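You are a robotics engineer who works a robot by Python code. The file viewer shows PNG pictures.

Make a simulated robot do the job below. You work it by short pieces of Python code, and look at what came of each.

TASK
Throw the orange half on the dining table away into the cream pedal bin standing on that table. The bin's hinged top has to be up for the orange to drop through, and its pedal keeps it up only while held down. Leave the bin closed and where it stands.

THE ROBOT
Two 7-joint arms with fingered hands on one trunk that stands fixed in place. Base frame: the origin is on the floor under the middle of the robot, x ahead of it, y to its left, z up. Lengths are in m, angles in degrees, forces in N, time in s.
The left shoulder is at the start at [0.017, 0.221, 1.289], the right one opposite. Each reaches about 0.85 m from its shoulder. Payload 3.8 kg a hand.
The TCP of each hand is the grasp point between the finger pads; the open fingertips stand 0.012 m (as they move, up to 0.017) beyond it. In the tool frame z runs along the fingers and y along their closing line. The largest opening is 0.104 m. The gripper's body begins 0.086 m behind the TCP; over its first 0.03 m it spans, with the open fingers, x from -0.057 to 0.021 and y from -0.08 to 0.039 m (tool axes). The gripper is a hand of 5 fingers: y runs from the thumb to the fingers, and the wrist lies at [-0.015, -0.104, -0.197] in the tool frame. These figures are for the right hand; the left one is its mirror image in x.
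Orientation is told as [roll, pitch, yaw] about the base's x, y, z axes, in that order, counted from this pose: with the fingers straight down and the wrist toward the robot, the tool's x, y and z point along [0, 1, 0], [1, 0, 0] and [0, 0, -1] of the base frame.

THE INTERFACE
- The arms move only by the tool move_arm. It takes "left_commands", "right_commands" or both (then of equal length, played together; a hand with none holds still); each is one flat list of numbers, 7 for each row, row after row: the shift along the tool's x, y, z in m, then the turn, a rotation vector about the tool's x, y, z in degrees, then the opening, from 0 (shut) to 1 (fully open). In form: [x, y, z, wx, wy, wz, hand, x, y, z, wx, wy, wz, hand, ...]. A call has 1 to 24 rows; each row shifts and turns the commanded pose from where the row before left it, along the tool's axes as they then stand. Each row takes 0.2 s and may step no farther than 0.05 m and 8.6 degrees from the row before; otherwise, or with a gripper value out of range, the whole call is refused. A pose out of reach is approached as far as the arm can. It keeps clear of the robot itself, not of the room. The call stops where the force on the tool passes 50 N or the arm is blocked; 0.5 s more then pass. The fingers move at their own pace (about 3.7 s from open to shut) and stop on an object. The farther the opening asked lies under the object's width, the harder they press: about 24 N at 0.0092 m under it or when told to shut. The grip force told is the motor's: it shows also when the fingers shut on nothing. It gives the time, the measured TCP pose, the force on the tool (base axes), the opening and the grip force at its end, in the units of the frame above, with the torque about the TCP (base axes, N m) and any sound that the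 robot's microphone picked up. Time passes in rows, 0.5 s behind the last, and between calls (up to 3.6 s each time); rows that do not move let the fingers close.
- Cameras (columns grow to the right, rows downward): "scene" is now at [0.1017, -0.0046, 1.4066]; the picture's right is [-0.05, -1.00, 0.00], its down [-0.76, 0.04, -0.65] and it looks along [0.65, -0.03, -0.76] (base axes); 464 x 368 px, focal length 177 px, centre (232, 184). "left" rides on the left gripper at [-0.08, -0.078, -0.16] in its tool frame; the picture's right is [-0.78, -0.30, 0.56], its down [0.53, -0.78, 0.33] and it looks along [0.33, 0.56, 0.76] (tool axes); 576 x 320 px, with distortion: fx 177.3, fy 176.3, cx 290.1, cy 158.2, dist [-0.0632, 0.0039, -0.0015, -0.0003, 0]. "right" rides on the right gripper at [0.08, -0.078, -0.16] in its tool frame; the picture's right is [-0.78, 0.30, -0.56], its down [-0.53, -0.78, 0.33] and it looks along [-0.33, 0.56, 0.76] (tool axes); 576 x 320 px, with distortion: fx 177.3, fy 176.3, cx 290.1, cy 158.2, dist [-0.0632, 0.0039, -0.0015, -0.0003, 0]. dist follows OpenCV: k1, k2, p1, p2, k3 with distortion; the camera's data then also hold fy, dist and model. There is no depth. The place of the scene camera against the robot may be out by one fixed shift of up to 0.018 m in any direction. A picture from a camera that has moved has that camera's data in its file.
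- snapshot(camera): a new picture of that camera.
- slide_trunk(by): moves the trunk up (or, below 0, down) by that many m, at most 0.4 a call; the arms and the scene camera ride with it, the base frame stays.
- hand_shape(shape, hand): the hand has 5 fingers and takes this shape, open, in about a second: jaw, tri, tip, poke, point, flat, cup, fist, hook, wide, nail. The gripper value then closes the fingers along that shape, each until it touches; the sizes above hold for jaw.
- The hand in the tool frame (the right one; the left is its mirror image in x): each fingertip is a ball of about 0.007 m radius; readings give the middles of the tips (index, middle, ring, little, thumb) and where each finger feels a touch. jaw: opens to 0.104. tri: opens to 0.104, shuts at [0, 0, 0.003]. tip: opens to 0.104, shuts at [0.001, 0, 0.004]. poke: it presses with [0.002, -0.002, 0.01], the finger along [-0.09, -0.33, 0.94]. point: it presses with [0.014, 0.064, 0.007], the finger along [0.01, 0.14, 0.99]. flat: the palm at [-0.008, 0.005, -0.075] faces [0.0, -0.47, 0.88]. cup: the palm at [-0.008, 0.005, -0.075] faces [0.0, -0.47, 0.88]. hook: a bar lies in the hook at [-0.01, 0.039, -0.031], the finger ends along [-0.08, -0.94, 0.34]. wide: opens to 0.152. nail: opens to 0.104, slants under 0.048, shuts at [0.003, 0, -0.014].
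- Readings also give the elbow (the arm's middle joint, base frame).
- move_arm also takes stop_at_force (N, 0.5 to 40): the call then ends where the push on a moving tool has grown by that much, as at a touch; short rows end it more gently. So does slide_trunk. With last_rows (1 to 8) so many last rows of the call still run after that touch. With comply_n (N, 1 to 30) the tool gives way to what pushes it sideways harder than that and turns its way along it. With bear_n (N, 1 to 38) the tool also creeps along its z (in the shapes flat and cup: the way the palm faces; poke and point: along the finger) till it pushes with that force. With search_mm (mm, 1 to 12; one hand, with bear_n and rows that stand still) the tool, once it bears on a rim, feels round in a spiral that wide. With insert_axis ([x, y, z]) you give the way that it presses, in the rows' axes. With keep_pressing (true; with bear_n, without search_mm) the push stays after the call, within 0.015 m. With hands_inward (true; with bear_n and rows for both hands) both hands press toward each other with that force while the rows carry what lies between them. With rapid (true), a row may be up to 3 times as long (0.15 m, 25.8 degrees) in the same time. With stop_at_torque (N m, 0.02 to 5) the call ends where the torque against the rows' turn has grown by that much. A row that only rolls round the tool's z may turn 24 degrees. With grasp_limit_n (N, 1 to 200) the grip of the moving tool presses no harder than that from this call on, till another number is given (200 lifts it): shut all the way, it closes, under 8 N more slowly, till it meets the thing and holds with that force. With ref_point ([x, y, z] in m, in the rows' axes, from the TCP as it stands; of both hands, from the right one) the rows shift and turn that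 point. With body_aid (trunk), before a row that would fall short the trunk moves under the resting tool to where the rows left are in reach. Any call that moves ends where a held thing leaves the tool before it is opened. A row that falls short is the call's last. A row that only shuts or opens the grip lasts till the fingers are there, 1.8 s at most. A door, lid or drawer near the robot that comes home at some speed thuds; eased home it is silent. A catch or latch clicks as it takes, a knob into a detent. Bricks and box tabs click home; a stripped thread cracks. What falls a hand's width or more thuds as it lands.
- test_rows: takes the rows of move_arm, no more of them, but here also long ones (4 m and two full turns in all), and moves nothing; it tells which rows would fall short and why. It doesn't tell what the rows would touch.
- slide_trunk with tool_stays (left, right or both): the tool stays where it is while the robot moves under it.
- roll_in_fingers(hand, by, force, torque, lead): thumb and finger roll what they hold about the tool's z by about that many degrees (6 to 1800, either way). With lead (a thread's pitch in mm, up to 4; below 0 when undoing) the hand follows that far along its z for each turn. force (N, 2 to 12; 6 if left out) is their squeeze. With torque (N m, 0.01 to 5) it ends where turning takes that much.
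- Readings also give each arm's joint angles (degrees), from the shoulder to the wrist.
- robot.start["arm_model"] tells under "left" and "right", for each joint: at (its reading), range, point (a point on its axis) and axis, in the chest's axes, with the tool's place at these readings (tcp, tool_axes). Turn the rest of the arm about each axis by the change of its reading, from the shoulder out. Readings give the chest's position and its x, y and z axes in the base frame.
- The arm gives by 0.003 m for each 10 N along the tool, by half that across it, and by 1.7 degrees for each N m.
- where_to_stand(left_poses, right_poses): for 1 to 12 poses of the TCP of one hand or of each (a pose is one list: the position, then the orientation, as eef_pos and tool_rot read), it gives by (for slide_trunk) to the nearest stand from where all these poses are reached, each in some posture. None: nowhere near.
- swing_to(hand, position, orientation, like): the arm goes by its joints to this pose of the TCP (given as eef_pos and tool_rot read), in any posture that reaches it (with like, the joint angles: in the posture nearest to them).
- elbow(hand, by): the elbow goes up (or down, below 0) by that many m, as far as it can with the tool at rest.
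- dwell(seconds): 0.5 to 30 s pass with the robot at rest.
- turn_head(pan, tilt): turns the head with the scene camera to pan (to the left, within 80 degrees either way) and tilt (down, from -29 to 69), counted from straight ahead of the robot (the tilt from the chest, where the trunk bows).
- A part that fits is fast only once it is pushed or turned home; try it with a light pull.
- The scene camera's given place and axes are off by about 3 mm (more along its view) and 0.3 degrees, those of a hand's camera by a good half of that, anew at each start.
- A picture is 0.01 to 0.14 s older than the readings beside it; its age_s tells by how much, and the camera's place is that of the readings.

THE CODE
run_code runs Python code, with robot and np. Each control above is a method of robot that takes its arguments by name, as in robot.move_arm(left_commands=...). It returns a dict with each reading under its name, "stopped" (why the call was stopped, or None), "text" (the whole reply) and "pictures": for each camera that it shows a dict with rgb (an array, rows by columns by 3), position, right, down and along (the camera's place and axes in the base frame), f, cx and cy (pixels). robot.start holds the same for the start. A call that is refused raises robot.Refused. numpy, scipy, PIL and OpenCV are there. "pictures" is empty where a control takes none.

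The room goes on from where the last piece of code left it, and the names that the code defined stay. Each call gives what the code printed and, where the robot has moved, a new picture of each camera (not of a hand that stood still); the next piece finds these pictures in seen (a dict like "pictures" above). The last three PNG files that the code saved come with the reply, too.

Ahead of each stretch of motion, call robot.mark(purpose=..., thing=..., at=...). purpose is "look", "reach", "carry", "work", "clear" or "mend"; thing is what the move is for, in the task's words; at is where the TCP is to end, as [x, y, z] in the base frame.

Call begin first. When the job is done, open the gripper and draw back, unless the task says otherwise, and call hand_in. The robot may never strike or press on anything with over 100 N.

Request:
begin()

```text
The code runs in /workdir/runs/start0.
time: 0.0
left_eef_pos: [0.4892, 0.112, 1.4173]
left_tool_rot: [-0.1, -0.1, -0.1]
left_ft_force: [-0.4, -0.1, -0.7]
left_ft_torque: [0.0, -0.01, -0.01]
left_grip_width: 0.1035
left_grasp_force: 0.0
left_shape: jaw
left_fingertips: [[-0.0062, 0.0578, 0.0032], [0.0111, 0.0586, 0.0044], [0.0278, 0.0598, 0.0003], [0.0427, 0.0568, -0.0194], [0.0001, -0.0584, 0.0016]]
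left_joint angles: [127.6, 34.0, -82.4, 84.7, -91.3, 97.1, -129.4]
left_elbow: [0.2232, 0.359, 1.4441]
right_eef_pos: [0.4557, -0.2644, 1.4181]
right_tool_rot: [0.0, 0.0, 0.0]
right_ft_force: [-0.8, -0.7, 0.7]
right_ft_torque: [0.01, 0.0, 0.02]
right_grip_width: 0.1037
right_grasp_force: 0.0
right_shape: jaw
right_fingertips: [[0.0053, 0.058, 0.0032], [-0.0114, 0.059, 0.0038], [-0.0279, 0.0592, -0.0003], [-0.0428, 0.0571, -0.0184], [0.0004, -0.0583, 0.0024]]
right_joint angles: [108.1, 51.2, -52.6, 93.1, -102.4, 111.4, -144.6]
right_elbow: [0.2069, -0.4325, 1.3646]
trunk travel left (down, up): [-0.361, 0.096]
chest position: [-0.0218, 0.0006, 1.2901]
chest axes: [[0.9997, 0.0002, -0.0259], [-0.0002, 1.0, 0.0], [0.0259, 0.0, 0.9997]]
head pan, tilt: [-2.9, 47.8]
at 0 s; pictures: scene, right, left
```

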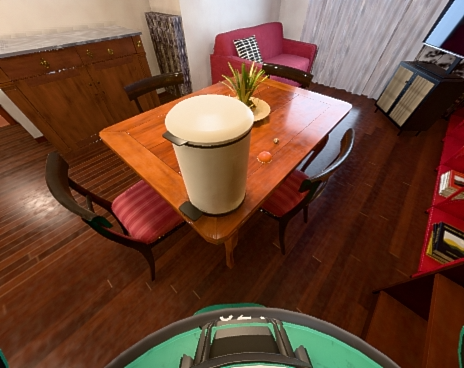

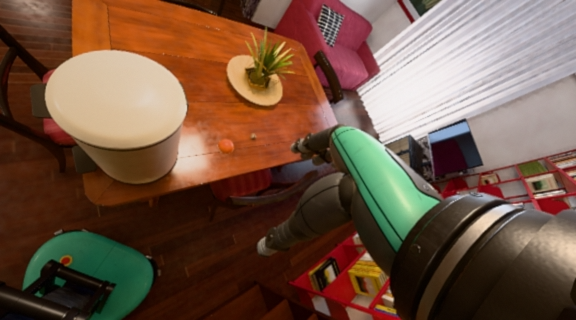

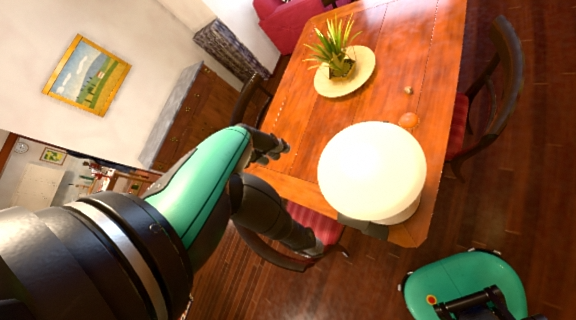

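```python
import cv2, json
from PIL import Image
S=robot.start
print(S.keys())
P0=S['pictures']
for k,p in P0.items():
    print(k,{a:(b if a!='rgb' else b.shape) for a,b in p.items()})
print(json.dumps(S['arm_model'],default=lambda x:np.array(x).tolist()))
def crop(p,x0,y0,x1,y1,s,name,grid=True,step=10):
    im=np.ascontiguousarray(p['rgb'][y0:y1,x0:x1]).astype(np.uint8)
    im=cv2.resize(im,None,fx=s,fy=s,interpolation=cv2.INTER_CUBIC)
    if grid:
        for x in range((x0//step+1)*step,x1,step):
            X=int((x-x0+.5)*s); cv2.line(im,(X,0),(X,8),(255,255,0),1); cv2.putText(im,str(x),(X-12,20),0,0.35,(255,255,0),1)
        for y in range((y0//step+1)*step,y1,step):
            Y=int((y-y0+.5)*s); cv2.line(im,(0,Y),(8,Y),(255,255,0),1); cv2.putText(im,str(y),(10,Y+4),0,0.35,(255,255,0),1)
    Image.fromarray(im).save(name)
crop(P0['scene'],150,80,310,250,6,'a.png')
crop(P0['right'],20,30,280,220,4,'b.png')
crop(P0['left'],290,70,460,260,5,'c.png')
```

```text
dict_keys(['stopped', 'text', 'time', 'left_eef_pos', 'left_tool_rot', 'left_ft_force', 'left_ft_torque', 'left_grip_width', 'left_grasp_force', 'left_shape', 'left_fingertips', 'left_joint angles', 'left_elbow', 'right_eef_pos', 'right_tool_rot', 'right_ft_force', 'right_ft_torque', 'right_grip_width', 'right_grasp_force', 'right_shape', 'right_fingertips', 'right_joint angles', 'right_elbow', 'trunk travel left (down, up)', 'chest position', 'chest axes', 'head pan, tilt', 'pictures', 'arm_model'])
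scene {'position': array([ 0.1017, -0.0046,  1.4066]), 'right': array([-0.0501, -0.9987,  0.0013]), 'down': array([-0.7574,  0.0372, -0.6519]), 'along': array([ 0.651 , -0.0336, -0.7583]), 'f': 177.4, 'cx': 232.0, 'cy': 184.0, 'age_s': 0.094, 'rgb': (368, 464, 3)}
right {'position': array([ 0.3767, -0.1836,  1.5795]), 'right': array([ 0.2957, -0.7763,  0.5568]), 'down': array([-0.7769, -0.5346, -0.3328]), 'along': array([ 0.556 , -0.3342, -0.7611]), 'f': 177.3, 'cx': 290.1, 'cy': 158.2, 'fy': 176.3, 'dist': array([-0.0632,  0.0039, -0.0015, -0.0003,  0.    ]), 'model': 'radial', 'age_s': 0.107, 'rgb': (320, 576, 3)}
left {'position': array([0.4115, 0.0333, 1.5779]), 'right': array([-0.2961, -0.776 , -0.5569]), 'down': array([-0.778 ,  0.5342, -0.3307]), 'along': array([ 0.5542,  0.3354, -0.7619]), 'f': 177.3, 'cx': 290.1, 'cy': 158.2, 'fy': 176.3, 'dist': array([-0.0632,  0.0039, -0.0015, -0.0003,  0.    ]), 'model': 'radial', 'age_s': 0.09, 'rgb': (320, 576, 3)}
{"left": {"at": [127.65, 34.04, -82.39, 84.69, -91.32, 97.05, -129.44], "range": [[-66.0, 170.0], [-23.0, 147.0], [-147.0, 147.0], [2.0, 144.0], [-164.0, 164.0], [-115.0, 115.0], [-172.0, 172.0]], "point": [[0.0397, 0.1521, 0.0002], [0.0397, 0.2211, 0.0002], [0.0972, 0.2702, 0.0446], [0.2419, 0.3603, 0.1612], [0.304, 0.2987, 0.2262], [0.3972, 0.1278, 0.3352], [0.4314, 0.1278, 0.2922]], "axis": [[0.0, -1.0, 0.0], [-0.611, 0.0, 0.7916], [-0.656, -0.5598, -0.5063], [0.6643, -0.1097, -0.7394], [-0.4176, 0.766, -0.4888], [0.6045, 0.6358, 0.4799], [-0.622, 0.0003, 0.783]], "slides": [false, false, false, false, false, false, false], "tcp": [0.5066, 0.1128, 0.1407], "tool_axes": [[-0.0003, 1.0, -0.0006], [0.9997, 0.0003, 0.0255], [0.0255, -0.0006, -0.9997]]}, "right": {"at": [108.05, 51.19, -52.63, 93.09, -102.37, 111.35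, -144.61], "range": [[-66.0, 170.0], [-23.0, 147.0], [-147.0, 147.0], [2.0, 144.0], [-164.0, 164.0], [-115.0, 115.0], [-172.0, 172.0]], "point": [[0.0397, -0.152, 0.0003], [0.0397, -0.2211, 0.0003], [0.0919, -0.2893, 0.0173], [0.2256, -0.4339, 0.0798], [0.2824, -0.3995, 0.1662], [0.3644, -0.2792, 0.3352], [0.3987, -0.2792, 0.2921]], "axis": [[0.0, -1.0, 0.0], [0.3101, 0.0, -0.9507], [0.5959, -0.7792, 0.1944], [-0.6961, -0.3804, 0.6089], [0.3678, 0.5394, 0.7575], [-0.4532, 0.8153, -0.3605], [0.6224, -0.0001, -0.7827]], "slides": [false, false, false, false, false, false, false], "tcp": [0.474, -0.2642, 0.1407], "tool_axes": [[0.0001, 1.0, -0.0001], [0.9997, -0.0001, 0.026], [0.026, -0.0001, -0.9997]]}}
at 0 s; pictures: a.png, b.png, c.png
```

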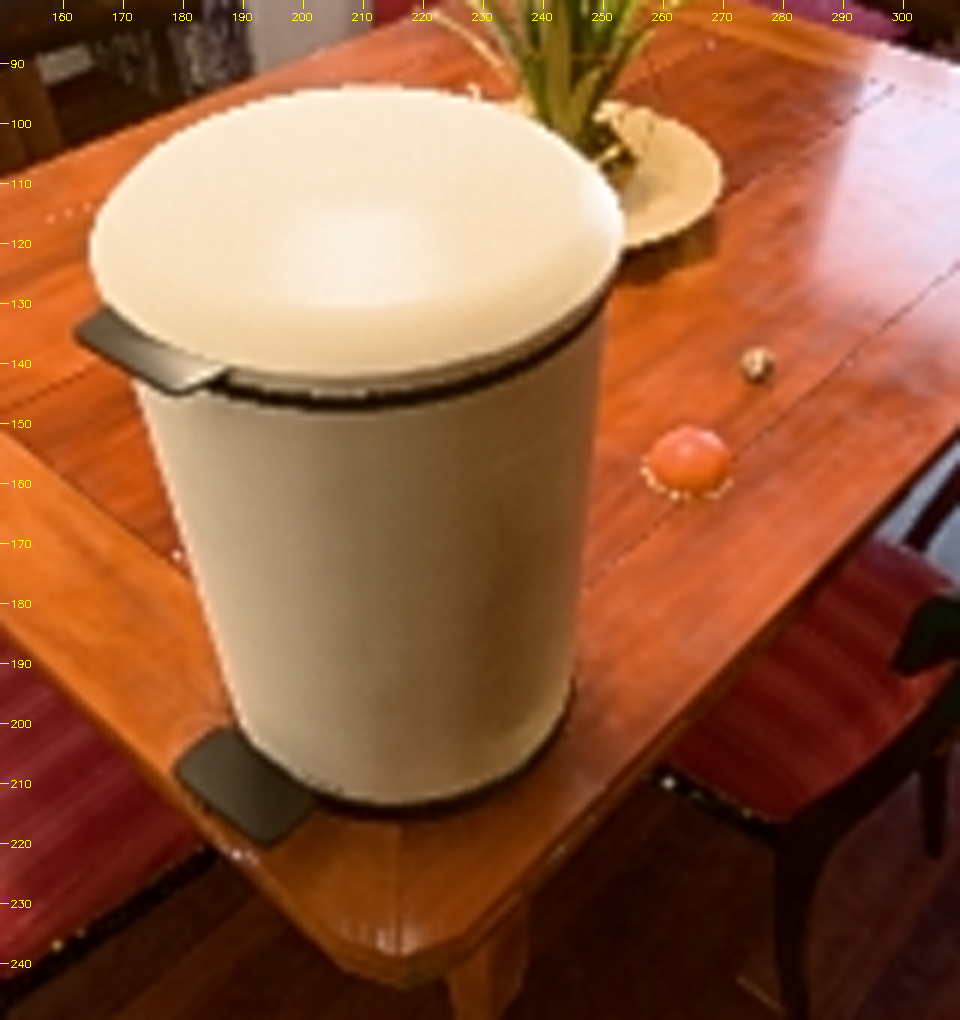

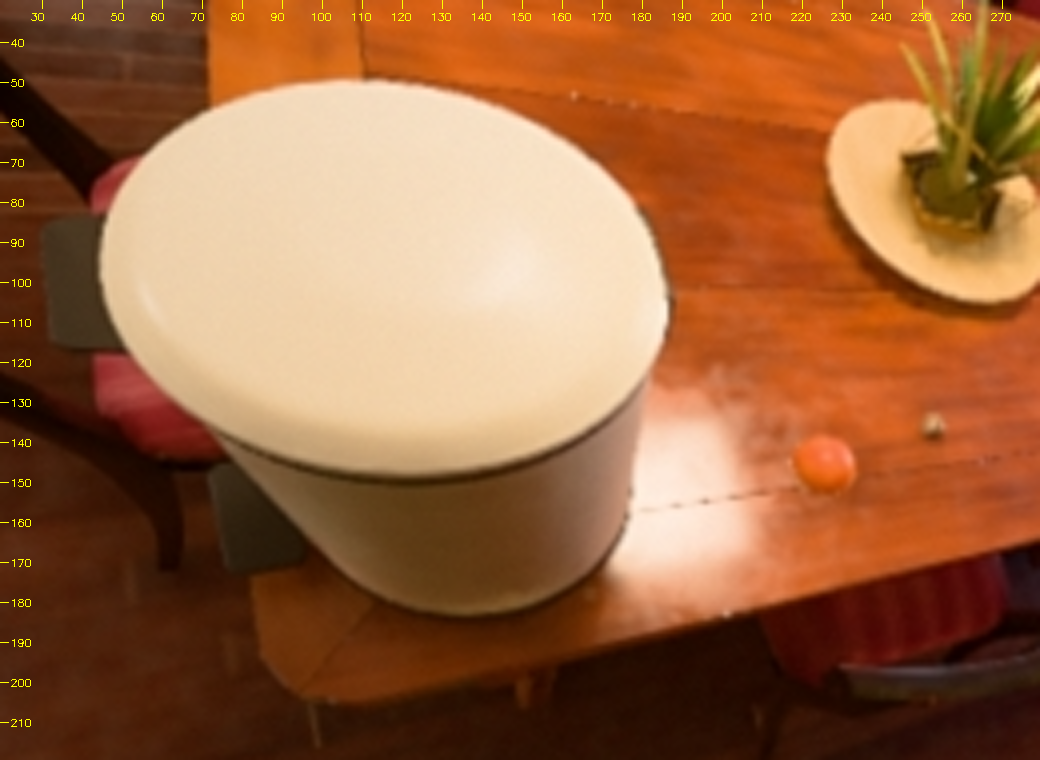

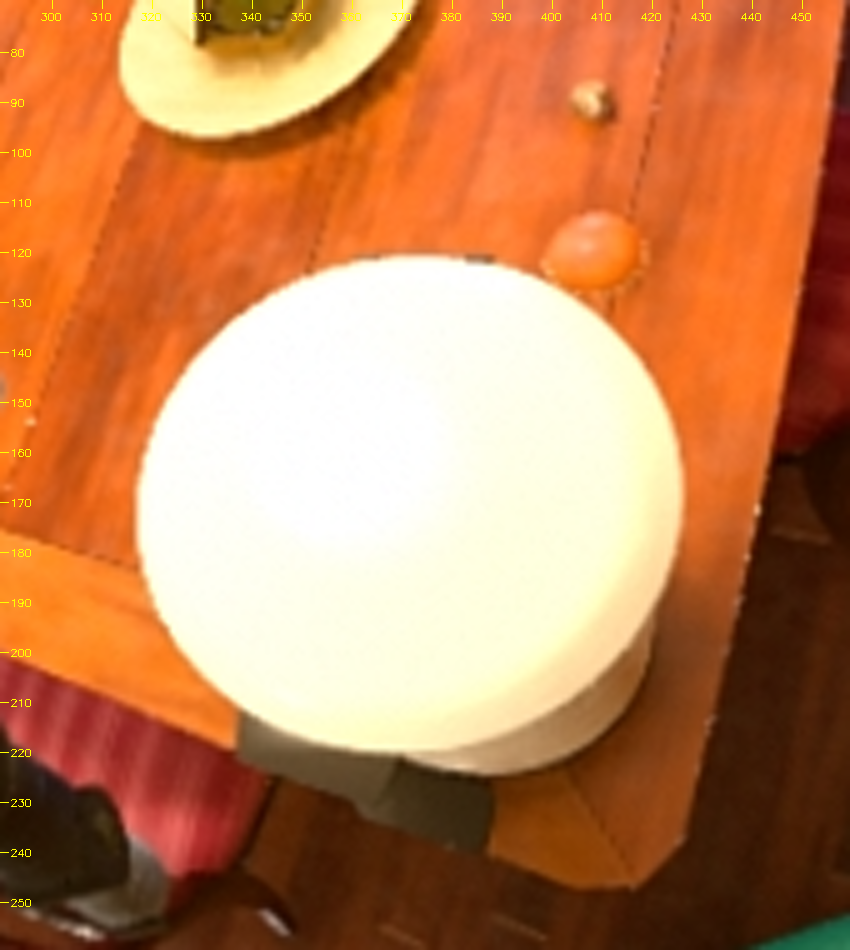

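```python
from scipy.spatial.transform import Rotation as Rot
from scipy.optimize import least_squares
np.set_printoptions(precision=4,suppress=True,linewidth=160)
def Kd(p):
    return np.array([[p['f'],0,p['cx']],[0,p.get('fy',p['f']),p['cy']],[0,0,1.]]), np.array(p.get('dist',np.zeros(5)),float)
def Rc(p): return np.array([p['right'],p['down'],p['along']]).T
def ray(p,uv):
    K,d=Kd(p)
    x=cv2.undistortPointsIter(np.array([[uv]],float),K,d,None,None,(3,100,1e-9))[0,0]
    v=Rc(p)@np.array([x[0],x[1],1]); return np.array(p['position']),v/np.linalg.norm(v)
def proj(p,X):
    K,d=Kd(p); X=np.atleast_2d(X)
    Xc=(X-p['position'])@Rc(p)
    return cv2.projectPoints(Xc.astype(float),np.zeros(3),np.zeros(3),K,d)[0][:,0]
def tri(obs):
    A=np.zeros((3,3));b=np.zeros(3)
    for p,uv in obs:
        o,v=ray(p,uv);M=np.eye(3)-np.outer(v,v);A+=M;b+=M@o
    X=np.linalg.solve(A,b)
    return X,[np.round(proj(p,X)[0]-uv,1) for p,uv in obs]
def onz(p,uv,z):
    o,v=ray(p,uv);return o+v*(z-o[2])/v[2]
sc,ri,le=P0['scene'],P0['right'],P0['left']
def A(x,y):return (150+x/6-.5,80+y/6-.5)
def B(x,y):return (20+x/4-.5,30+y/4-.5)
def C(x,y):return (290+x/5-.5,70+y/5-.5)
for n,o in dict(nut=[(sc,A(757,364)),(ri,B(933,425)),(le,C(591,101))],
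 orange=[(sc,A(688,461)),(ri,B(825,464)),(le,C(594,254))],
 tabR=[(sc,A(178,396)),(ri,B(50,348)),(le,C(372,812))],
 tabL=[(sc,A(74,334)),(ri,B(40,224)),(le,C(236,762))],
 pedR=[(sc,A(270,849)),(ri,B(227,572)),(le,C(485,853))],
 pedL=[(sc,A(171,770)),(ri,B(207,467))],
 corner=[(sc,A(402,958)),(ri,B(300,692)),(le,C(637,886))],
).items():
    print(n,tri(o), tri(o[1:])[0] if len(o)>2 else '')
```

```text
nut (array([ 0.9056, -0.2783,  0.827 ]), [array([-1.3, -0.2]), array([0.2, 1. ]), array([ 0.5, -0.9])]) [ 0.9049 -0.2744  0.8296]
orange (array([ 0.7813, -0.1951,  0.8206]), [array([-1.3, -0.1]), array([0.2, 0.6]), array([ 0.8, -0.8])]) [ 0.7845 -0.1926  0.8155]
tabR (array([0.4458, 0.1121, 1.1539]), [array([-5. , -0.9]), array([2.8, 1.1]), array([ 3.5, -1.2])]) [0.4466 0.1216 1.1465]
tabL (array([0.4889, 0.1595, 1.1549]), [array([-4.3, -1.1]), array([2.6, 1.3]), array([ 2.6, -1. ])]) [0.4899 0.1678 1.1501]
pedR (array([0.4173, 0.1205, 0.8518]), [array([-2.9, -0.7]), array([2. , 1.3]), array([ 1.3, -0.1])]) [0.4179 0.1239 0.859 ]
pedL (array([0.4724, 0.181 , 0.8572]), [array([-1.7, -0.9]), array([1.7, 2. ])]) 
corner (array([0.3657, 0.0453, 0.8047]), [array([-2.6, -0.2]), array([0.3, 1. ]), array([ 1.7, -1.2])]) [0.3655 0.052  0.7918]
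at 0 s; pictures: none, as the robot has not moved
```

```python
obs=dict(nut=[(0,A(757,364)),(1,B(933,425)),(2,C(591,101))],
 orange=[(0,A(688,461)),(1,B(825,464)),(2,C(594,254))],
 tabR=[(0,A(178,396)),(1,B(50,348)),(2,C(372,812))],
 tabL=[(0,A(74,334)),(1,B(40,224)),(2,C(236,762))],
 pedR=[(0,A(270,849)),(1,B(227,572)),(2,C(485,853))],
 pedL=[(0,A(171,770)),(1,B(207,467))],
 corner=[(0,A(402,958)),(1,B(300,692)),(2,C(637,886))])
names=list(obs)
def res(x):
    s=dict(sc);s['position']=sc['position']+x[:3]
    cams=[s,ri,le];r=[]
    for i,n in enumerate(names):
        for c,uv in obs[n]: r+=list(proj(cams[c],x[3+3*i:6+3*i])[0]-uv)
    return np.r_[r,x[:3]/0.02]
x0=np.r_[0,0,0,np.concatenate([tri([([sc,ri,le][c],uv) for c,uv in obs[n]])[0] for n in names])]
f=least_squares(res,x0);print(f.x[:3],np.round(f.fun,1))
for i,n in enumerate(names):print(n,f.x[3+3*i:6+3*i])
shift=f.x[:3]
def fix(p):
    s=dict(p);s['position']=p['position']+shift;return s
scf=fix(sc)
for z in (0.78,0.79,0.8,0.81):
    pts=np.array([onz(scf,A(*q),z) for q in [(320,807),(390,821),(470,808),(540,762),(574,705)]]+[onz(ri,B(*q),z) for q in [(360,586),(410,610),(470,618),(540,605),(600,566),(626,525)]])
    g=least_squares(lambda x:np.linalg.norm(pts[:,:2]-x[:2],axis=1)-x[2],[.55,.05,.12]);print('base',z,g.x,np.round(g.fun*1000,1))
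for z in (1.13,1.14,1.15,1.16):
    pts=np.array([onz(scf,A(*q),z) for q in [(240,392),(350,402),(470,386),(560,343),(605,298)]]+[onz(ri,B(*q),z) for q in [(250,443),(320,470),(420,483),(530,467),(600,430),(640,390)]])
    g=least_squares(lambda x:np.linalg.norm(pts[:,:2]-x[:2],axis=1)-x[2],[.55,.05,.12]);print('rim',z,g.x,np.round(g.fun*1000,1))
crop(P0['scene'],245,130,290,175,20,'a.png',step=5)
crop(P0['right'],205,125,260,165,18,'b.png',step=5)
crop(P0['scene'],170,190,230,245,16,'c.png',step=5)
```

```text
[-0.0058  0.0148  0.0048] [ 0.3 -0.1 -0.4  0.5 -0.4 -0.3  0.4  0.1 -0.4  0.1 -0.3 -0.2 -0.5  0.2  0.1 -0.5  0.7 -0.   0.2  0.2 -0.  -0.3  0.1  0.1 -0.1 -0.5  0.4  0.6 -0.5  0.6 -0.2
 -0.1  0.1  0.1  0.2  0.1 -0.5  0.5 -0.2 -0.8 -0.3  0.7  0.2]
nut [ 0.9069 -0.2749  0.8256]
orange [ 0.7839 -0.1918  0.8166]
tabR [0.4462 0.1194 1.1505]
tabL [0.4897 0.1672 1.1515]
pedR [0.4174 0.1283 0.8442]
pedL [0.4769 0.1965 0.8409]
corner [0.3659 0.0515 0.7927]
base 0.78 [0.584  0.0502 0.1204] [-2.4 -4.6 -4.4 -1.9  4.3  6.5  3.9  1.3 -0.6 -1.5 -0.6]
base 0.79 [0.5816 0.0503 0.1216] [-1.1 -2.3 -2.1 -1.   3.   3.4  1.8  0.3 -0.7 -1.1 -0.4]
base 0.8 [0.5794 0.0507 0.123 ] [ 0.1 -0.1  0.2  0.1  2.   0.3 -0.2 -0.6 -0.7 -0.7 -0.3]
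base 0.81 [0.5774 0.0512 0.1247] [ 1.2  2.   2.4  1.2  1.2 -2.9 -2.2 -1.5 -0.6 -0.4 -0.4]
rim 1.13 [0.5803 0.0451 0.1185] [-0.3 -4.6 -4.9 -4.9 -1.7  4.9  4.2  3.3  2.7  0.9  0.4]
rim 1.14 [0.5785 0.0488 0.1252] [ 0.6 -0.2  0.5 -1.5 -2.  -1.3  0.   1.3  2.3  0.7 -0.4]
rim 1.15 [0.5772 0.0539 0.1333] [ 1.1  3.6  5.5  2.3 -1.1 -7.7 -4.2 -0.7  1.8  0.5 -1.2]
rim 1.16 [0.5767 0.0611 0.1435] [  0.9   6.5   9.9   6.3   0.9 -14.1  -8.3  -2.4   1.6   0.5  -1.9]
at 0 s; pictures: a.png, b.png, c.png
```

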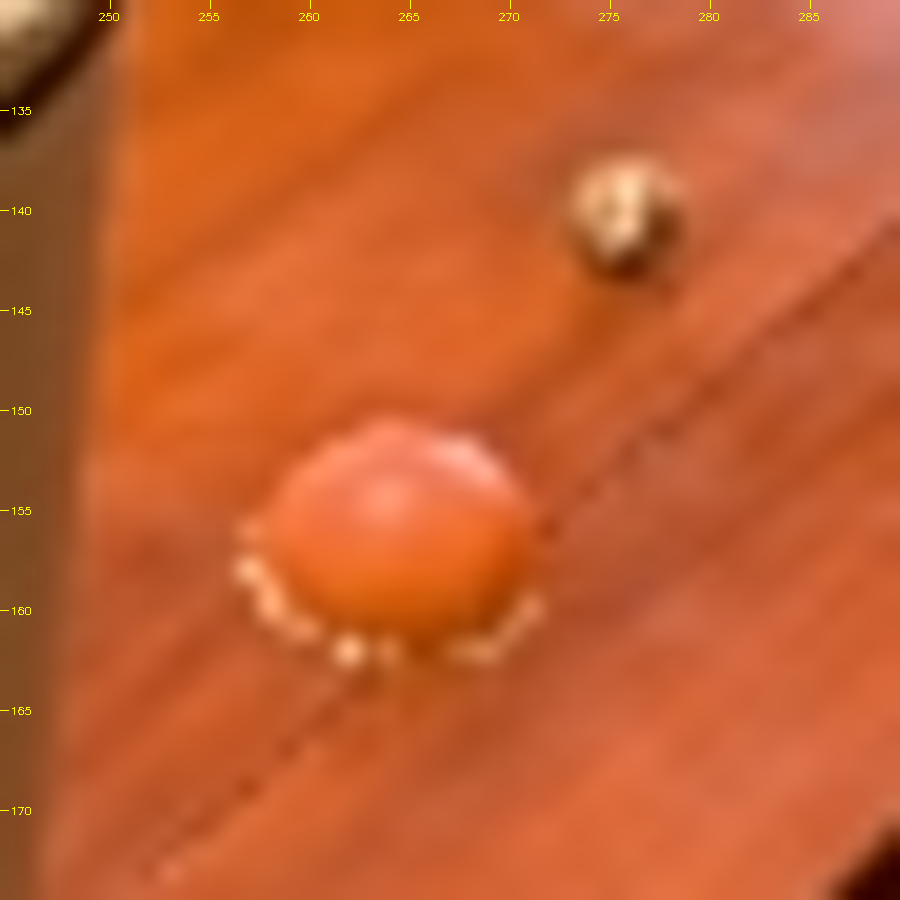

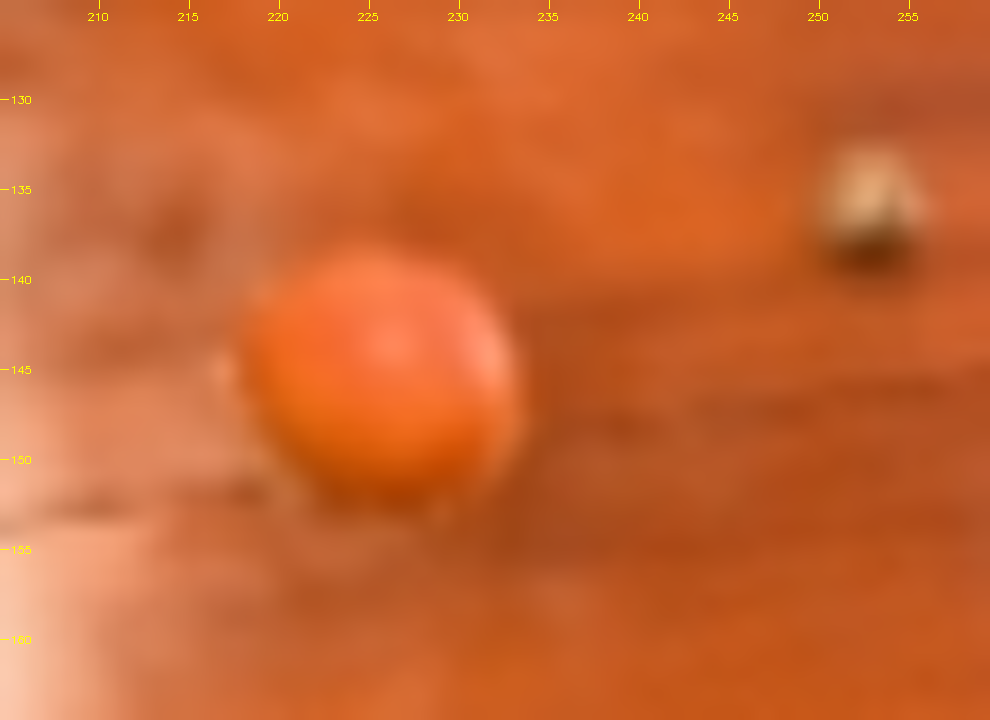

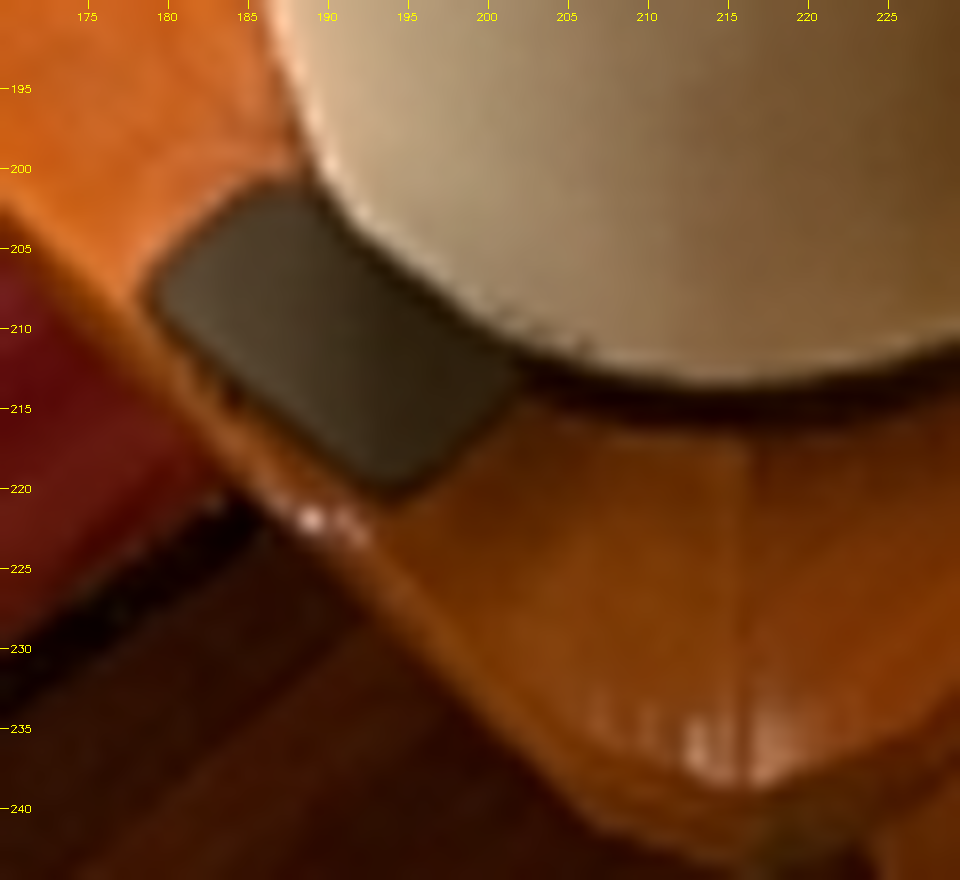

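```python
R0=np.array([[0,1,0],[1,0,0],[0,0,-1.]]).T
def RR(rpy): return Rot.from_euler('xyz',rpy,degrees=True).as_matrix()@R0
def RPY(R): return Rot.from_matrix(R@R0.T).as_euler('xyz',degrees=True)
pts=np.array([onz(scf,q,0.80) for q in [(257,156),(257,158),(258,159.7),(260,161),(262,162),(264,162.2),(268.5,162),(271,160)]]+[onz(ri,q,.8) for q in [(217,145),(218.5,149),(220.5,152),(229,153),(233.3,148)]])
g=least_squares(lambda x:np.linalg.norm(pts[:,:2]-x[:2],axis=1)-x[2],[.78,-.19,.04]);print(g.x,g.fun)
def wts(**k):
    try:
        r=robot.where_to_stand(**k);print(k,'->',r['text'])
    except Exception as e: print(k,e)
for o in ([0,0,0],[0,0,20],[0,0,-20],[0,-10,0],[0,-20,0]):
    wts(right_poses=[[0.784,-0.192,0.812]+o])
wts(left_poses=[[0.46,0.151,0.82,0,-25,-40]])
wts(right_poses=[[0.56,0.05,1.18,0,-20,45]])
wts(left_poses=[[0.46,0.151,0.82,0,-25,-40]],right_poses=[[0.56,0.05,1.18,0,-20,45]])
wts(left_poses=[[0.46,0.151,0.82,0,-25,-40]]*2,right_poses=[[0.784,-0.192,0.812,0,0,0],[0.56,0.05,1.18,0,-20,45]])
```

```text
[ 0.793  -0.1934  0.0377] [ 0.0009 -0.     -0.0006 -0.0024 -0.0014 -0.0028 -0.0001 -0.0002  0.0018  0.0009  0.0041  0.0007 -0.0008]
{'right_poses': [[0.784, -0.192, 0.812, 0, 0, 0]]} -> by: -0.3
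{'right_poses': [[0.784, -0.192, 0.812, 0, 0, 20]]} -> by: -0.3
{'right_poses': [[0.784, -0.192, 0.812, 0, 0, -20]]} -> by: -0.3
{'right_poses': [[0.784, -0.192, 0.812, 0, -10, 0]]} -> by: -0.3
{'right_poses': [[0.784, -0.192, 0.812, 0, -20, 0]]} -> by: -0.3
{'left_poses': [[0.46, 0.151, 0.82, 0, -25, -40]]} -> by: 0.0
{'right_poses': [[0.56, 0.05, 1.18, 0, -20, 45]]} -> by: 0.0
{'left_poses': [[0.46, 0.151, 0.82, 0, -25, -40]], 'right_poses': [[0.56, 0.05, 1.18, 0, -20, 45]]} -> by: 0.0
{'left_poses': [[0.46, 0.151, 0.82, 0, -25, -40], [0.46, 0.151, 0.82, 0, -25, -40]], 'right_poses': [[0.784, -0.192, 0.812, 0, 0, 0], [0.56, 0.05, 1.18, 0, -20, 45]]} -> by: None
at 0 s; pictures: scene
```

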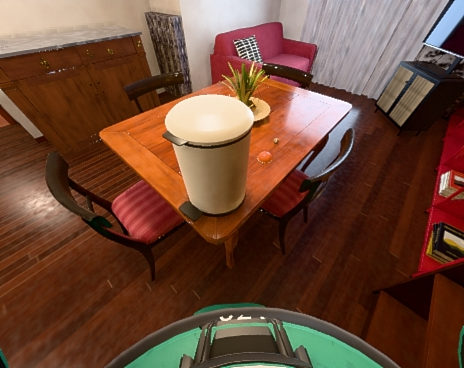

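```python
AM=S['arm_model']
def fk(side,q,chest=None):
    m=AM[side];pts=np.array(m['point'],float);ax=np.array(m['axis'],float)
    tcp=np.array(m['tcp'],float);T=np.array(m['tool_axes'],float).T
    for i in range(7):
        R=Rot.from_rotvec(ax[i]/np.linalg.norm(ax[i])*np.radians(q[i]-m['at'][i])).as_matrix();o=pts[i].copy()
        pts[i+1:]=(pts[i+1:]-o)@R.T+o;ax[i+1:]=ax[i+1:]@R.T;tcp=R@(tcp-o)+o;T=R@T
    if chest is not None:
        c,Rch=chest;pts=pts@Rch.T+c;tcp=Rch@tcp+c;T=Rch@T
    return pts,tcp,T
def chest_of(r): return np.array(r['chest position']),np.array(r['chest axes']).T
print(fk('right',S['right_joint angles'],chest_of(S)))
for x in (0.6,0.64,0.68,0.72,0.76,0.79,0.82,0.86,0.9):
    wts(right_poses=[[x,-0.192,0.812,0,0,0]])
for z in (0.9,1.0,1.1):
  for x in (0.7,0.75,0.8,0.85,0.9):
    wts(right_poses=[[x,-0.192,z,0,0,0]])
r=robot.test_rows(right_commands=[0.07,0.335,0.605,0,0,0,1]);print(r['text'])
```

```text
(array([[ 0.0179, -0.1514,  1.2894],
       [ 0.0179, -0.2205,  1.2894],
       [ 0.0706, -0.2887,  1.3051],
       [ 0.2058, -0.4333,  1.3642],
       [ 0.2647, -0.3989,  1.4492],
       [ 0.3508, -0.2786,  1.6162],
       [ 0.384 , -0.2787,  1.5722]]), array([ 0.4555, -0.2637,  1.419 ]), array([[ 0.0007,  1.0001,  0.001 ],
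       [ 1.    , -0.0007, -0.0004],
       [-0.0004,  0.001 , -1.0001]]))
{'right_poses': [[0.6, -0.192, 0.812, 0, 0, 0]]} -> by: -0.1
{'right_poses': [[0.64, -0.192, 0.812, 0, 0, 0]]} -> by: -0.2
{'right_poses': [[0.68, -0.192, 0.812, 0, 0, 0]]} -> by: -0.3
{'right_poses': [[0.72, -0.192, 0.812, 0, 0, 0]]} -> by: -0.3
{'right_poses': [[0.76, -0.192, 0.812, 0, 0, 0]]} -> by: -0.3
{'right_poses': [[0.79, -0.192, 0.812, 0, 0, 0]]} -> by: -0.3
{'right_poses': [[0.82, -0.192, 0.812, 0, 0, 0]]} -> by: None
{'right_poses': [[0.86, -0.192, 0.812, 0, 0, 0]]} -> by: None
{'right_poses': [[0.9, -0.192, 0.812, 0, 0, 0]]} -> by: None
{'right_poses': [[0.7, -0.192, 0.9, 0, 0, 0]]} -> by: -0.3
{'right_poses': [[0.75, -0.192, 0.9, 0, 0, 0]]} -> by: -0.3
{'right_poses': [[0.8, -0.192, 0.9, 0, 0, 0]]} -> by: None
{'right_poses': [[0.85, -0.192, 0.9, 0, 0, 0]]} -> by: None
{'right_poses': [[0.9, -0.192, 0.9, 0, 0, 0]]} -> by: None
{'right_poses': [[0.7, -0.192, 1.0, 0, 0, 0]]} -> by: -0.2
{'right_poses': [[0.75, -0.192, 1.0, 0, 0, 0]]} -> by: -0.2
{'right_poses': [[0.8, -0.192, 1.0, 0, 0, 0]]} -> by: None
{'right_poses': [[0.85, -0.192, 1.0, 0, 0, 0]]} -> by: None
{'right_poses': [[0.9, -0.192, 1.0, 0, 0, 0]]} -> by: None
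{'right_poses': [[0.7, -0.192, 1.1, 0, 0, 0]]} -> by: -0.1
{'right_poses': [[0.75, -0.192, 1.1, 0, 0, 0]]} -> by: None
{'right_poses': [[0.8, -0.192, 1.1, 0, 0, 0]]} -> by: None
{'right_poses': [[0.85, -0.192, 1.1, 0, 0, 0]]} -> by: None
{'right_poses': [[0.9, -0.192, 1.1, 0, 0, 0]]} -> by: None
right hand would fall short: row 1 (row 1: joint 7 at its end (1 is at the shoulder); short by 0.136 m and 0.0 degrees; the last pose is in reach with the trunk moved by -0.3 m; with body_aid the robot looks for a place from which the rows are in reach)
right fingertips at the last pose, as now bent (base frame): [[0.848, -0.188, 0.811], [0.849, -0.205, 0.81], [0.849, -0.222, 0.814], [0.847, -0.237, 0.833], [0.731, -0.194, 0.812]]
at 0 s; pictures: scene
```

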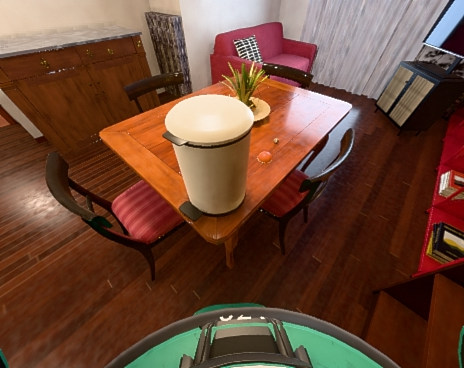

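```python
crop(P0['scene'],20,120,380,290,3,'a.png',step=20)
crop(P0['left'],200,0,560,320,3,'b.png',step=20)
crop(P0['right'],0,0,360,260,3,'c.png',step=20)
G=[0.79,-0.192,0.812,0,0,0]
for lp in ([0.46,0.151,0.82,0,-25,-40],[0.44,0.17,0.90,0,-25,-40],[0.42,0.185,0.92,0,-25,-40],[0.42,0.185,0.92,0,-35,-40],[0.42,0.185,0.92,0,-30,-20]):
    wts(left_poses=[lp],right_poses=[G])
for rp in ([0.56,0.05,1.18,0,-20,45],[0.56,0.05,1.18,0,-45,45],[0.56,0.05,1.15,0,-30,45]):
    wts(right_poses=[G,rp])
for z in (0.8,0.9):
    print([onz(scf,q,z) for q in [(52,153),(50,190),(100,222),(352,130),(345,160),(305,183)]])
```

```text
{'left_poses': [[0.46, 0.151, 0.82, 0, -25, -40]], 'right_poses': [[0.79, -0.192, 0.812, 0, 0, 0]]} -> by: None
{'left_poses': [[0.44, 0.17, 0.9, 0, -25, -40]], 'right_poses': [[0.79, -0.192, 0.812, 0, 0, 0]]} -> by: None
{'left_poses': [[0.42, 0.185, 0.92, 0, -25, -40]], 'right_poses': [[0.79, -0.192, 0.812, 0, 0, 0]]} -> by: None
{'left_poses': [[0.42, 0.185, 0.92, 0, -35, -40]], 'right_poses': [[0.79, -0.192, 0.812, 0, 0, 0]]} -> by: None
{'left_poses': [[0.42, 0.185, 0.92, 0, -30, -20]], 'right_poses': [[0.79, -0.192, 0.812, 0, 0, 0]]} -> by: None
{'right_poses': [[0.79, -0.192, 0.812, 0, 0, 0], [0.56, 0.05, 1.18, 0, -20, 45]]} -> by: -0.3
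{'right_poses': [[0.79, -0.192, 0.812, 0, 0, 0], [0.56, 0.05, 1.18, 0, -45, 45]]} -> by: -0.3
{'right_poses': [[0.79, -0.192, 0.812, 0, 0, 0], [0.56, 0.05, 1.15, 0, -30, 45]]} -> by: -0.3
[array([0.8858, 0.9317, 0.8   ]), array([0.6253, 0.7863, 0.8   ]), array([0.4537, 0.4982, 0.8   ]), array([ 1.023 , -0.7779,  0.8   ]), array([ 0.7551, -0.6063,  0.8   ]), array([ 0.6105, -0.3504,  0.8   ])]
[array([0.7566, 0.781 , 0.9   ]), array([0.5387, 0.6593, 0.9   ]), array([0.3952, 0.4184, 0.9   ]), array([ 0.8714, -0.649 ,  0.9   ]), array([ 0.6472, -0.5054,  0.9   ]), array([ 0.5263, -0.2915,  0.9   ])]
at 0 s; pictures: scene, a.png, b.png, c.png
```

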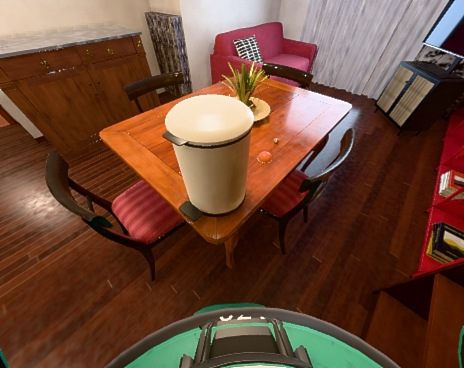

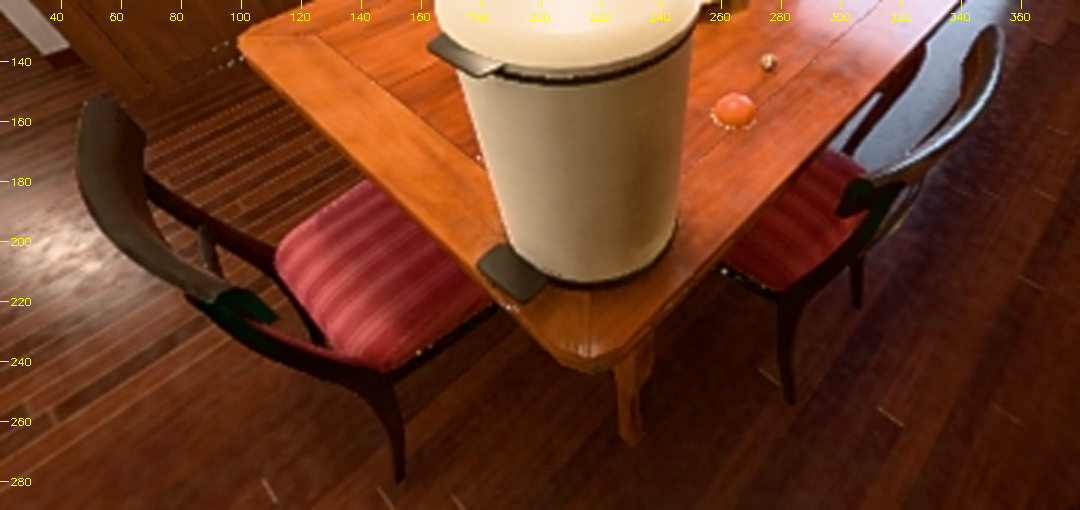

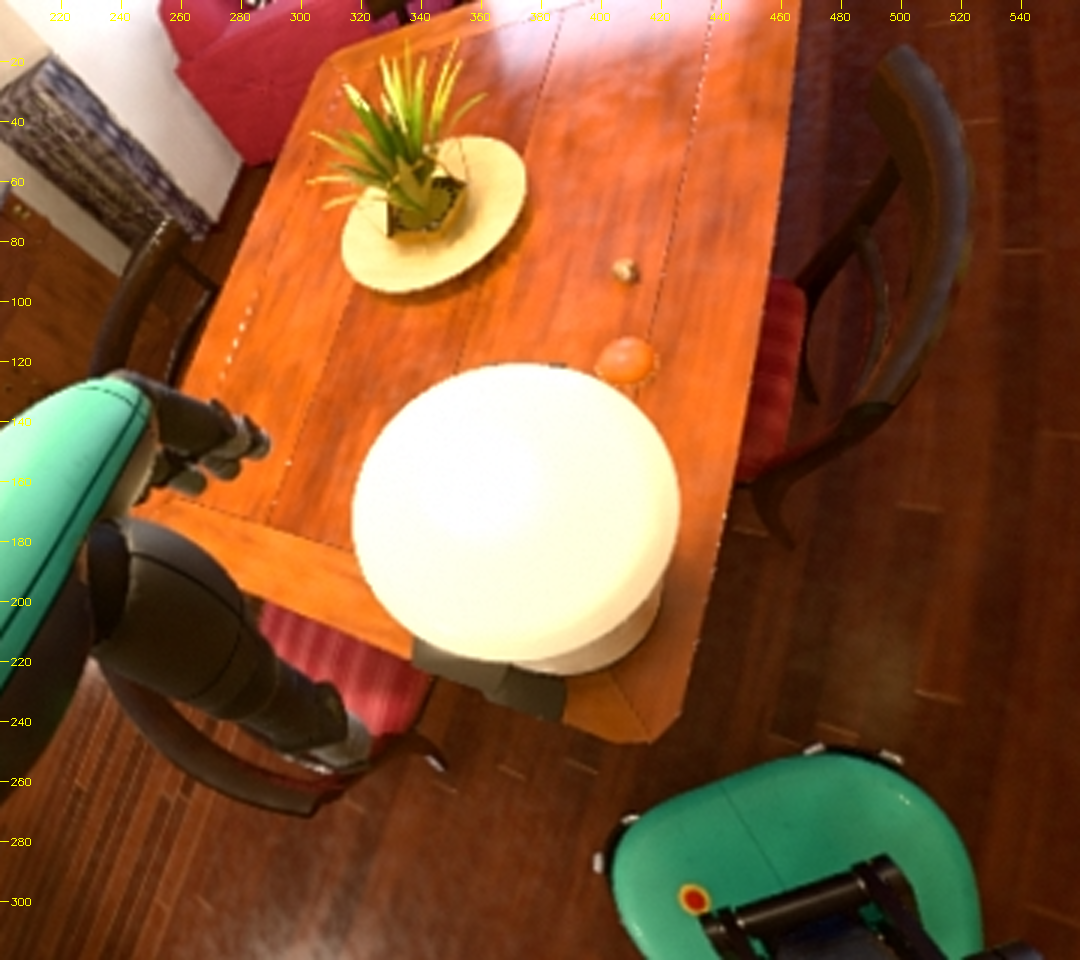

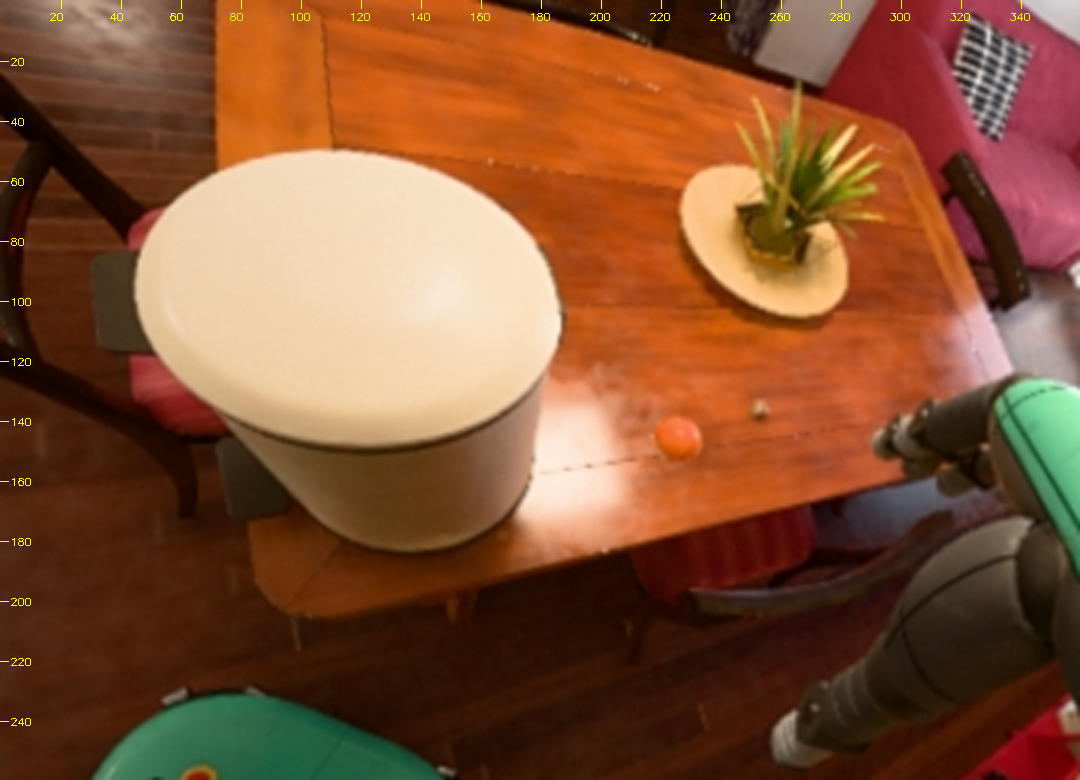

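```python
print('Rchair far',tri([(scf,(350,128)),(le,(500,15))]))
print('Rchair near',tri([(scf,(308,180)),(le,(492.7,134)),(ri,(230.7,200))]))
print('Lchair near',tri([(scf,(95,217)),(le,(304,267))]))
from scipy.interpolate import CubicSpline, PchipInterpolator
from scipy.spatial.transform import Slerp
last=S
cmd={s:(np.array(S[s+'_eef_pos']),RR(S[s+'_tool_rot'])) for s in ('left','right')}
def sync(side,r): cmd[side]=(np.array(r[side+'_eef_pos']),RR(r[side+'_tool_rot']))
def path(side,wps,n,grip,ease=True,start=None):
    p0,Rs=start or cmd[side]
    ps=np.array([p0]+[w[:3] for w in wps],float);Rl=Rot.from_matrix([Rs]+[RR(w[3:6]) for w in wps])
    d=[max(np.linalg.norm(ps[i+1]-ps[i])/.05,np.degrees((Rl[i].inv()*Rl[i+1]).magnitude())/8.6,1e-6) for i in range(len(wps))]
    t=np.r_[0,np.cumsum(d)];t/=t[-1]
    cs=PchipInterpolator(t,ps);sl=Slerp(t,Rl)
    v=np.ones(n)
    if ease and n>=5: v[[0,-1]]=.4;v[[1,-2]]=.8
    u=np.clip(np.cumsum(v)/v.sum(),0,1)
    g=np.broadcast_to(grip,(n,));rows=[];p,R=p0,Rs
    for k in range(n):
        q=cs(u[k]);Q=sl(u[k]).as_matrix()
        rows+=list(R.T@(q-p))+list(Rot.from_matrix(R.T@Q).as_rotvec(degrees=True))+[g[k]];p,R=q,Q
    return [float(x) for x in rows],(p,R)
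def mx(rows):
    a=np.array(rows).reshape(-1,7);return np.linalg.norm(a[:,:3],axis=1).max(),np.linalg.norm(a[:,3:6],axis=1).max()
L1,eL=path('left',[[0.47,0.30,1.33,0,-12,-20]],10,1)
R1,eR=path('right',[[0.68,-0.225,1.24,0,0,10]],10,1)
print(mx(L1),mx(R1))
print(robot.test_rows(left_commands=L1,right_commands=R1)['text'])
wts(left_poses=[[0.47,0.30,1.02,0,-12,-20]],right_poses=[[0.793,-0.193,0.812,0,0,10]])
wts(left_poses=[[0.47,0.30,1.02,0,-12,-20]],right_poses=[[0.80,-0.193,0.812,0,-3,10]])
```

```text
Rchair far (array([ 0.9053, -0.6628,  0.8914]), [array([ 0.6, -0.2]), array([-0.8,  0.7])])
Rchair near (array([ 0.5581, -0.32  ,  0.8816]), [array([ 0. , -0.2]), array([-0.6,  0.2]), array([0.1, 0.4])])
Lchair near (array([0.4356, 0.4658, 0.8667]), [array([ 1.5, -0.1]), array([-0.8,  0.7])])
(np.float64(0.024781908701030593), np.float64(2.7555916067673034)) (np.float64(0.03441741816972036), np.float64(1.1904761904762056))
every row is in reach
left fingertips at the last pose, as now bent (base frame): [[0.52, 0.276, 1.34], [0.527, 0.291, 1.339], [0.533, 0.307, 1.343], [0.531, 0.324, 1.361], [0.414, 0.32, 1.317]]
right fingertips at the last pose, as now bent (base frame): [[0.736, -0.209, 1.237], [0.74, -0.225, 1.236], [0.743, -0.242, 1.24], [0.743, -0.257, 1.259], [0.621, -0.235, 1.238]]
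{'left_poses': [[0.47, 0.3, 1.02, 0, -12, -20]], 'right_poses': [[0.793, -0.193, 0.812, 0, 0, 10]]} -> by: -0.3
{'left_poses': [[0.47, 0.3, 1.02, 0, -12, -20]], 'right_poses': [[0.8, -0.193, 0.812, 0, -3, 10]]} -> by: -0.3
at 0 s; pictures: scene
```

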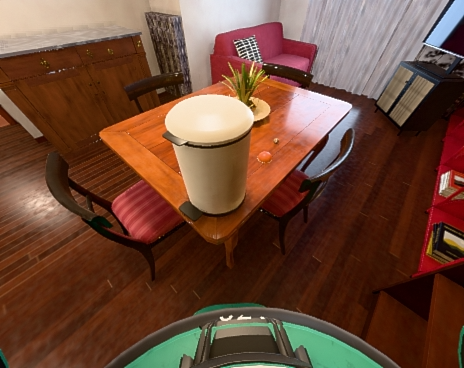

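```python
robot.mark(purpose="reach",thing="orange half",at=[0.79,-0.193,0.813])
r=robot.move_arm(left_commands=L1,right_commands=R1);cmd['left']=eL;cmd['right']=eR
print(r['text']);P1=r['pictures']
```

```text
time: 2.7
left_eef_pos: [0.4675, 0.3029, 1.3308]
left_tool_rot: [0.0, -11.8, -19.7]
left_ft_force: [0.3, 0.1, -0.2]
left_ft_torque: [-0.01, 0.03, 0.01]
left_grip_width: 0.1035
left_grasp_force: 0.1
left_shape: jaw
left_fingertips: [[-0.0062, 0.0578, 0.0032], [0.0111, 0.0586, 0.0044], [0.0278, 0.0598, 0.0003], [0.0427, 0.0568, -0.0194], [0.0001, -0.0584, 0.0016]]
left_joint angles: [112.7, 78.3, -76.4, 108.4, -85.4, 73.4, -166.1]
left_elbow: [0.0962, 0.5009, 1.3296]
right_eef_pos: [0.6807, -0.2254, 1.2414]
right_tool_rot: [0.1, 0.0, 9.9]
right_ft_force: [0.2, 0.5, 0.3]
right_ft_torque: [-0.02, 0.01, 0.0]
right_grip_width: 0.1037
right_grasp_force: 0.1
right_shape: jaw
right_fingertips: [[0.0053, 0.058, 0.0032], [-0.0114, 0.059, 0.0038], [-0.0279, 0.0592, -0.0003], [-0.0428, 0.0571, -0.0184], [0.0004, -0.0583, 0.0024]]
right_joint angles: [96.8, 30.0, -69.7, 52.5, -107.7, 74.5, -168.9]
right_elbow: [0.2812, -0.3407, 1.3253]
left joints allow a turn about the tool's z of: [0.0, -160.0]
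right joints allow a turn about the tool's z of: [70.0, 0.0]
trunk travel left (down, up): [-0.361, 0.096]
chest position: [-0.022, 0.0005, 1.2905]
chest axes: [[0.9997, 0.0, -0.0255], [0.0, 1.0, 0.0002], [0.0255, -0.0002, 0.9997]]
head pan, tilt: [-2.9, 47.8]
at 3 s; pictures: scene, right, left
```

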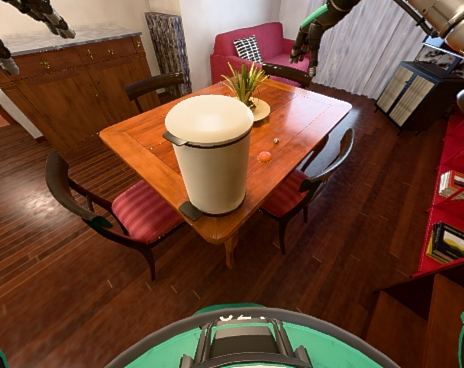

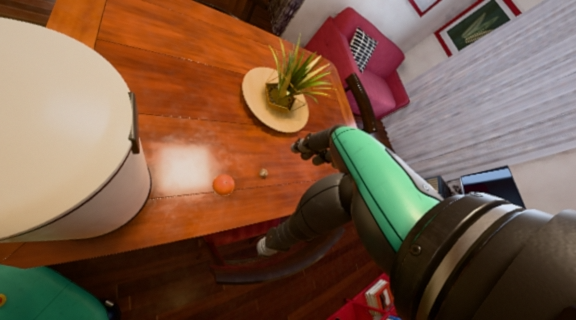

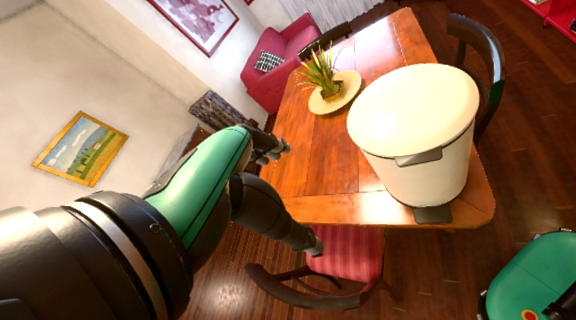

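```python
r1=r
crop(P1['left'],380,135,480,235,9,'a.png')
crop(P1['right'],110,80,280,210,6,'b.png')
robot.mark(purpose="reach",thing="orange half",at=[0.79,-0.193,0.813])
r=robot.slide_trunk(by=-0.3);print(r['text'])
```

```text
Traceback (most recent call last):
  File "code9", line 3, in <module>
    crop(P1['left'],380,135,480,235,9,'a.png')
         ~~^^^^^^^^
KeyError: 'left'
at 3 s; pictures: none, as the robot has not moved
```

```python
print(P1.keys(),seen.keys())
def pics():
    return {c:robot.snapshot(camera=c)['pictures'][c] for c in ('scene','left','right')}
P1=pics()
crop(P1['left'],380,135,480,235,9,'a.png')
crop(P1['right'],110,80,280,210,6,'b.png')
robot.mark(purpose="reach",thing="orange half",at=[0.79,-0.193,0.813])
r=robot.slide_trunk(by=-0.3);print(r['text'])
```

```text
dict_keys([]) dict_keys(['scene', 'right', 'left'])
time: 7.0
left_eef_pos: [0.4667, 0.3006, 1.031]
left_tool_rot: [-0.1, -11.8, -20.1]
left_ft_force: [0.1, 0.1, -0.1]
left_ft_torque: [-0.03, 0.01, 0.03]
left_grip_width: 0.1038
left_grasp_force: 0.1
left_shape: jaw
left_fingertips: [[-0.0062, 0.0578, 0.0032], [0.0111, 0.0586, 0.0044], [0.0278, 0.0598, 0.0003], [0.0427, 0.0568, -0.0194], [0.0001, -0.0584, 0.0016]]
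left_joint angles: [98.5, 85.3, -23.7, 120.0, -78.8, 88.0, -161.1]
left_elbow: [0.1639, 0.5119, 0.9668]
right_eef_pos: [0.6783, -0.2247, 0.9418]
right_tool_rot: [0.1, 0.1, 9.7]
right_ft_force: [0.2, -0.7, 0.2]
right_ft_torque: [-0.02, 0.0, 0.0]
right_grip_width: 0.1037
right_grasp_force: 0.1
right_shape: jaw
right_fingertips: [[0.0053, 0.058, 0.0032], [-0.0114, 0.059, 0.0038], [-0.0279, 0.0592, -0.0003], [-0.0428, 0.0571, -0.0184], [0.0004, -0.0583, 0.0024]]
right_joint angles: [115.8, 46.2, -61.4, 85.3, -107.9, 87.3, -154.8]
right_elbow: [0.3412, -0.4128, 0.9729]
trunk travel left (down, up): [-0.061, 0.396]
chest position: [0.0857, -0.0004, 0.9664]
chest axes: [[0.9182, 0.0, -0.3962], [0.0, 1.0, 0.0], [0.3962, 0.0, 0.9182]]
head pan, tilt: [-2.9, 47.8]
at 7 s; pictures: scene, right, left, a.png, b.png
```

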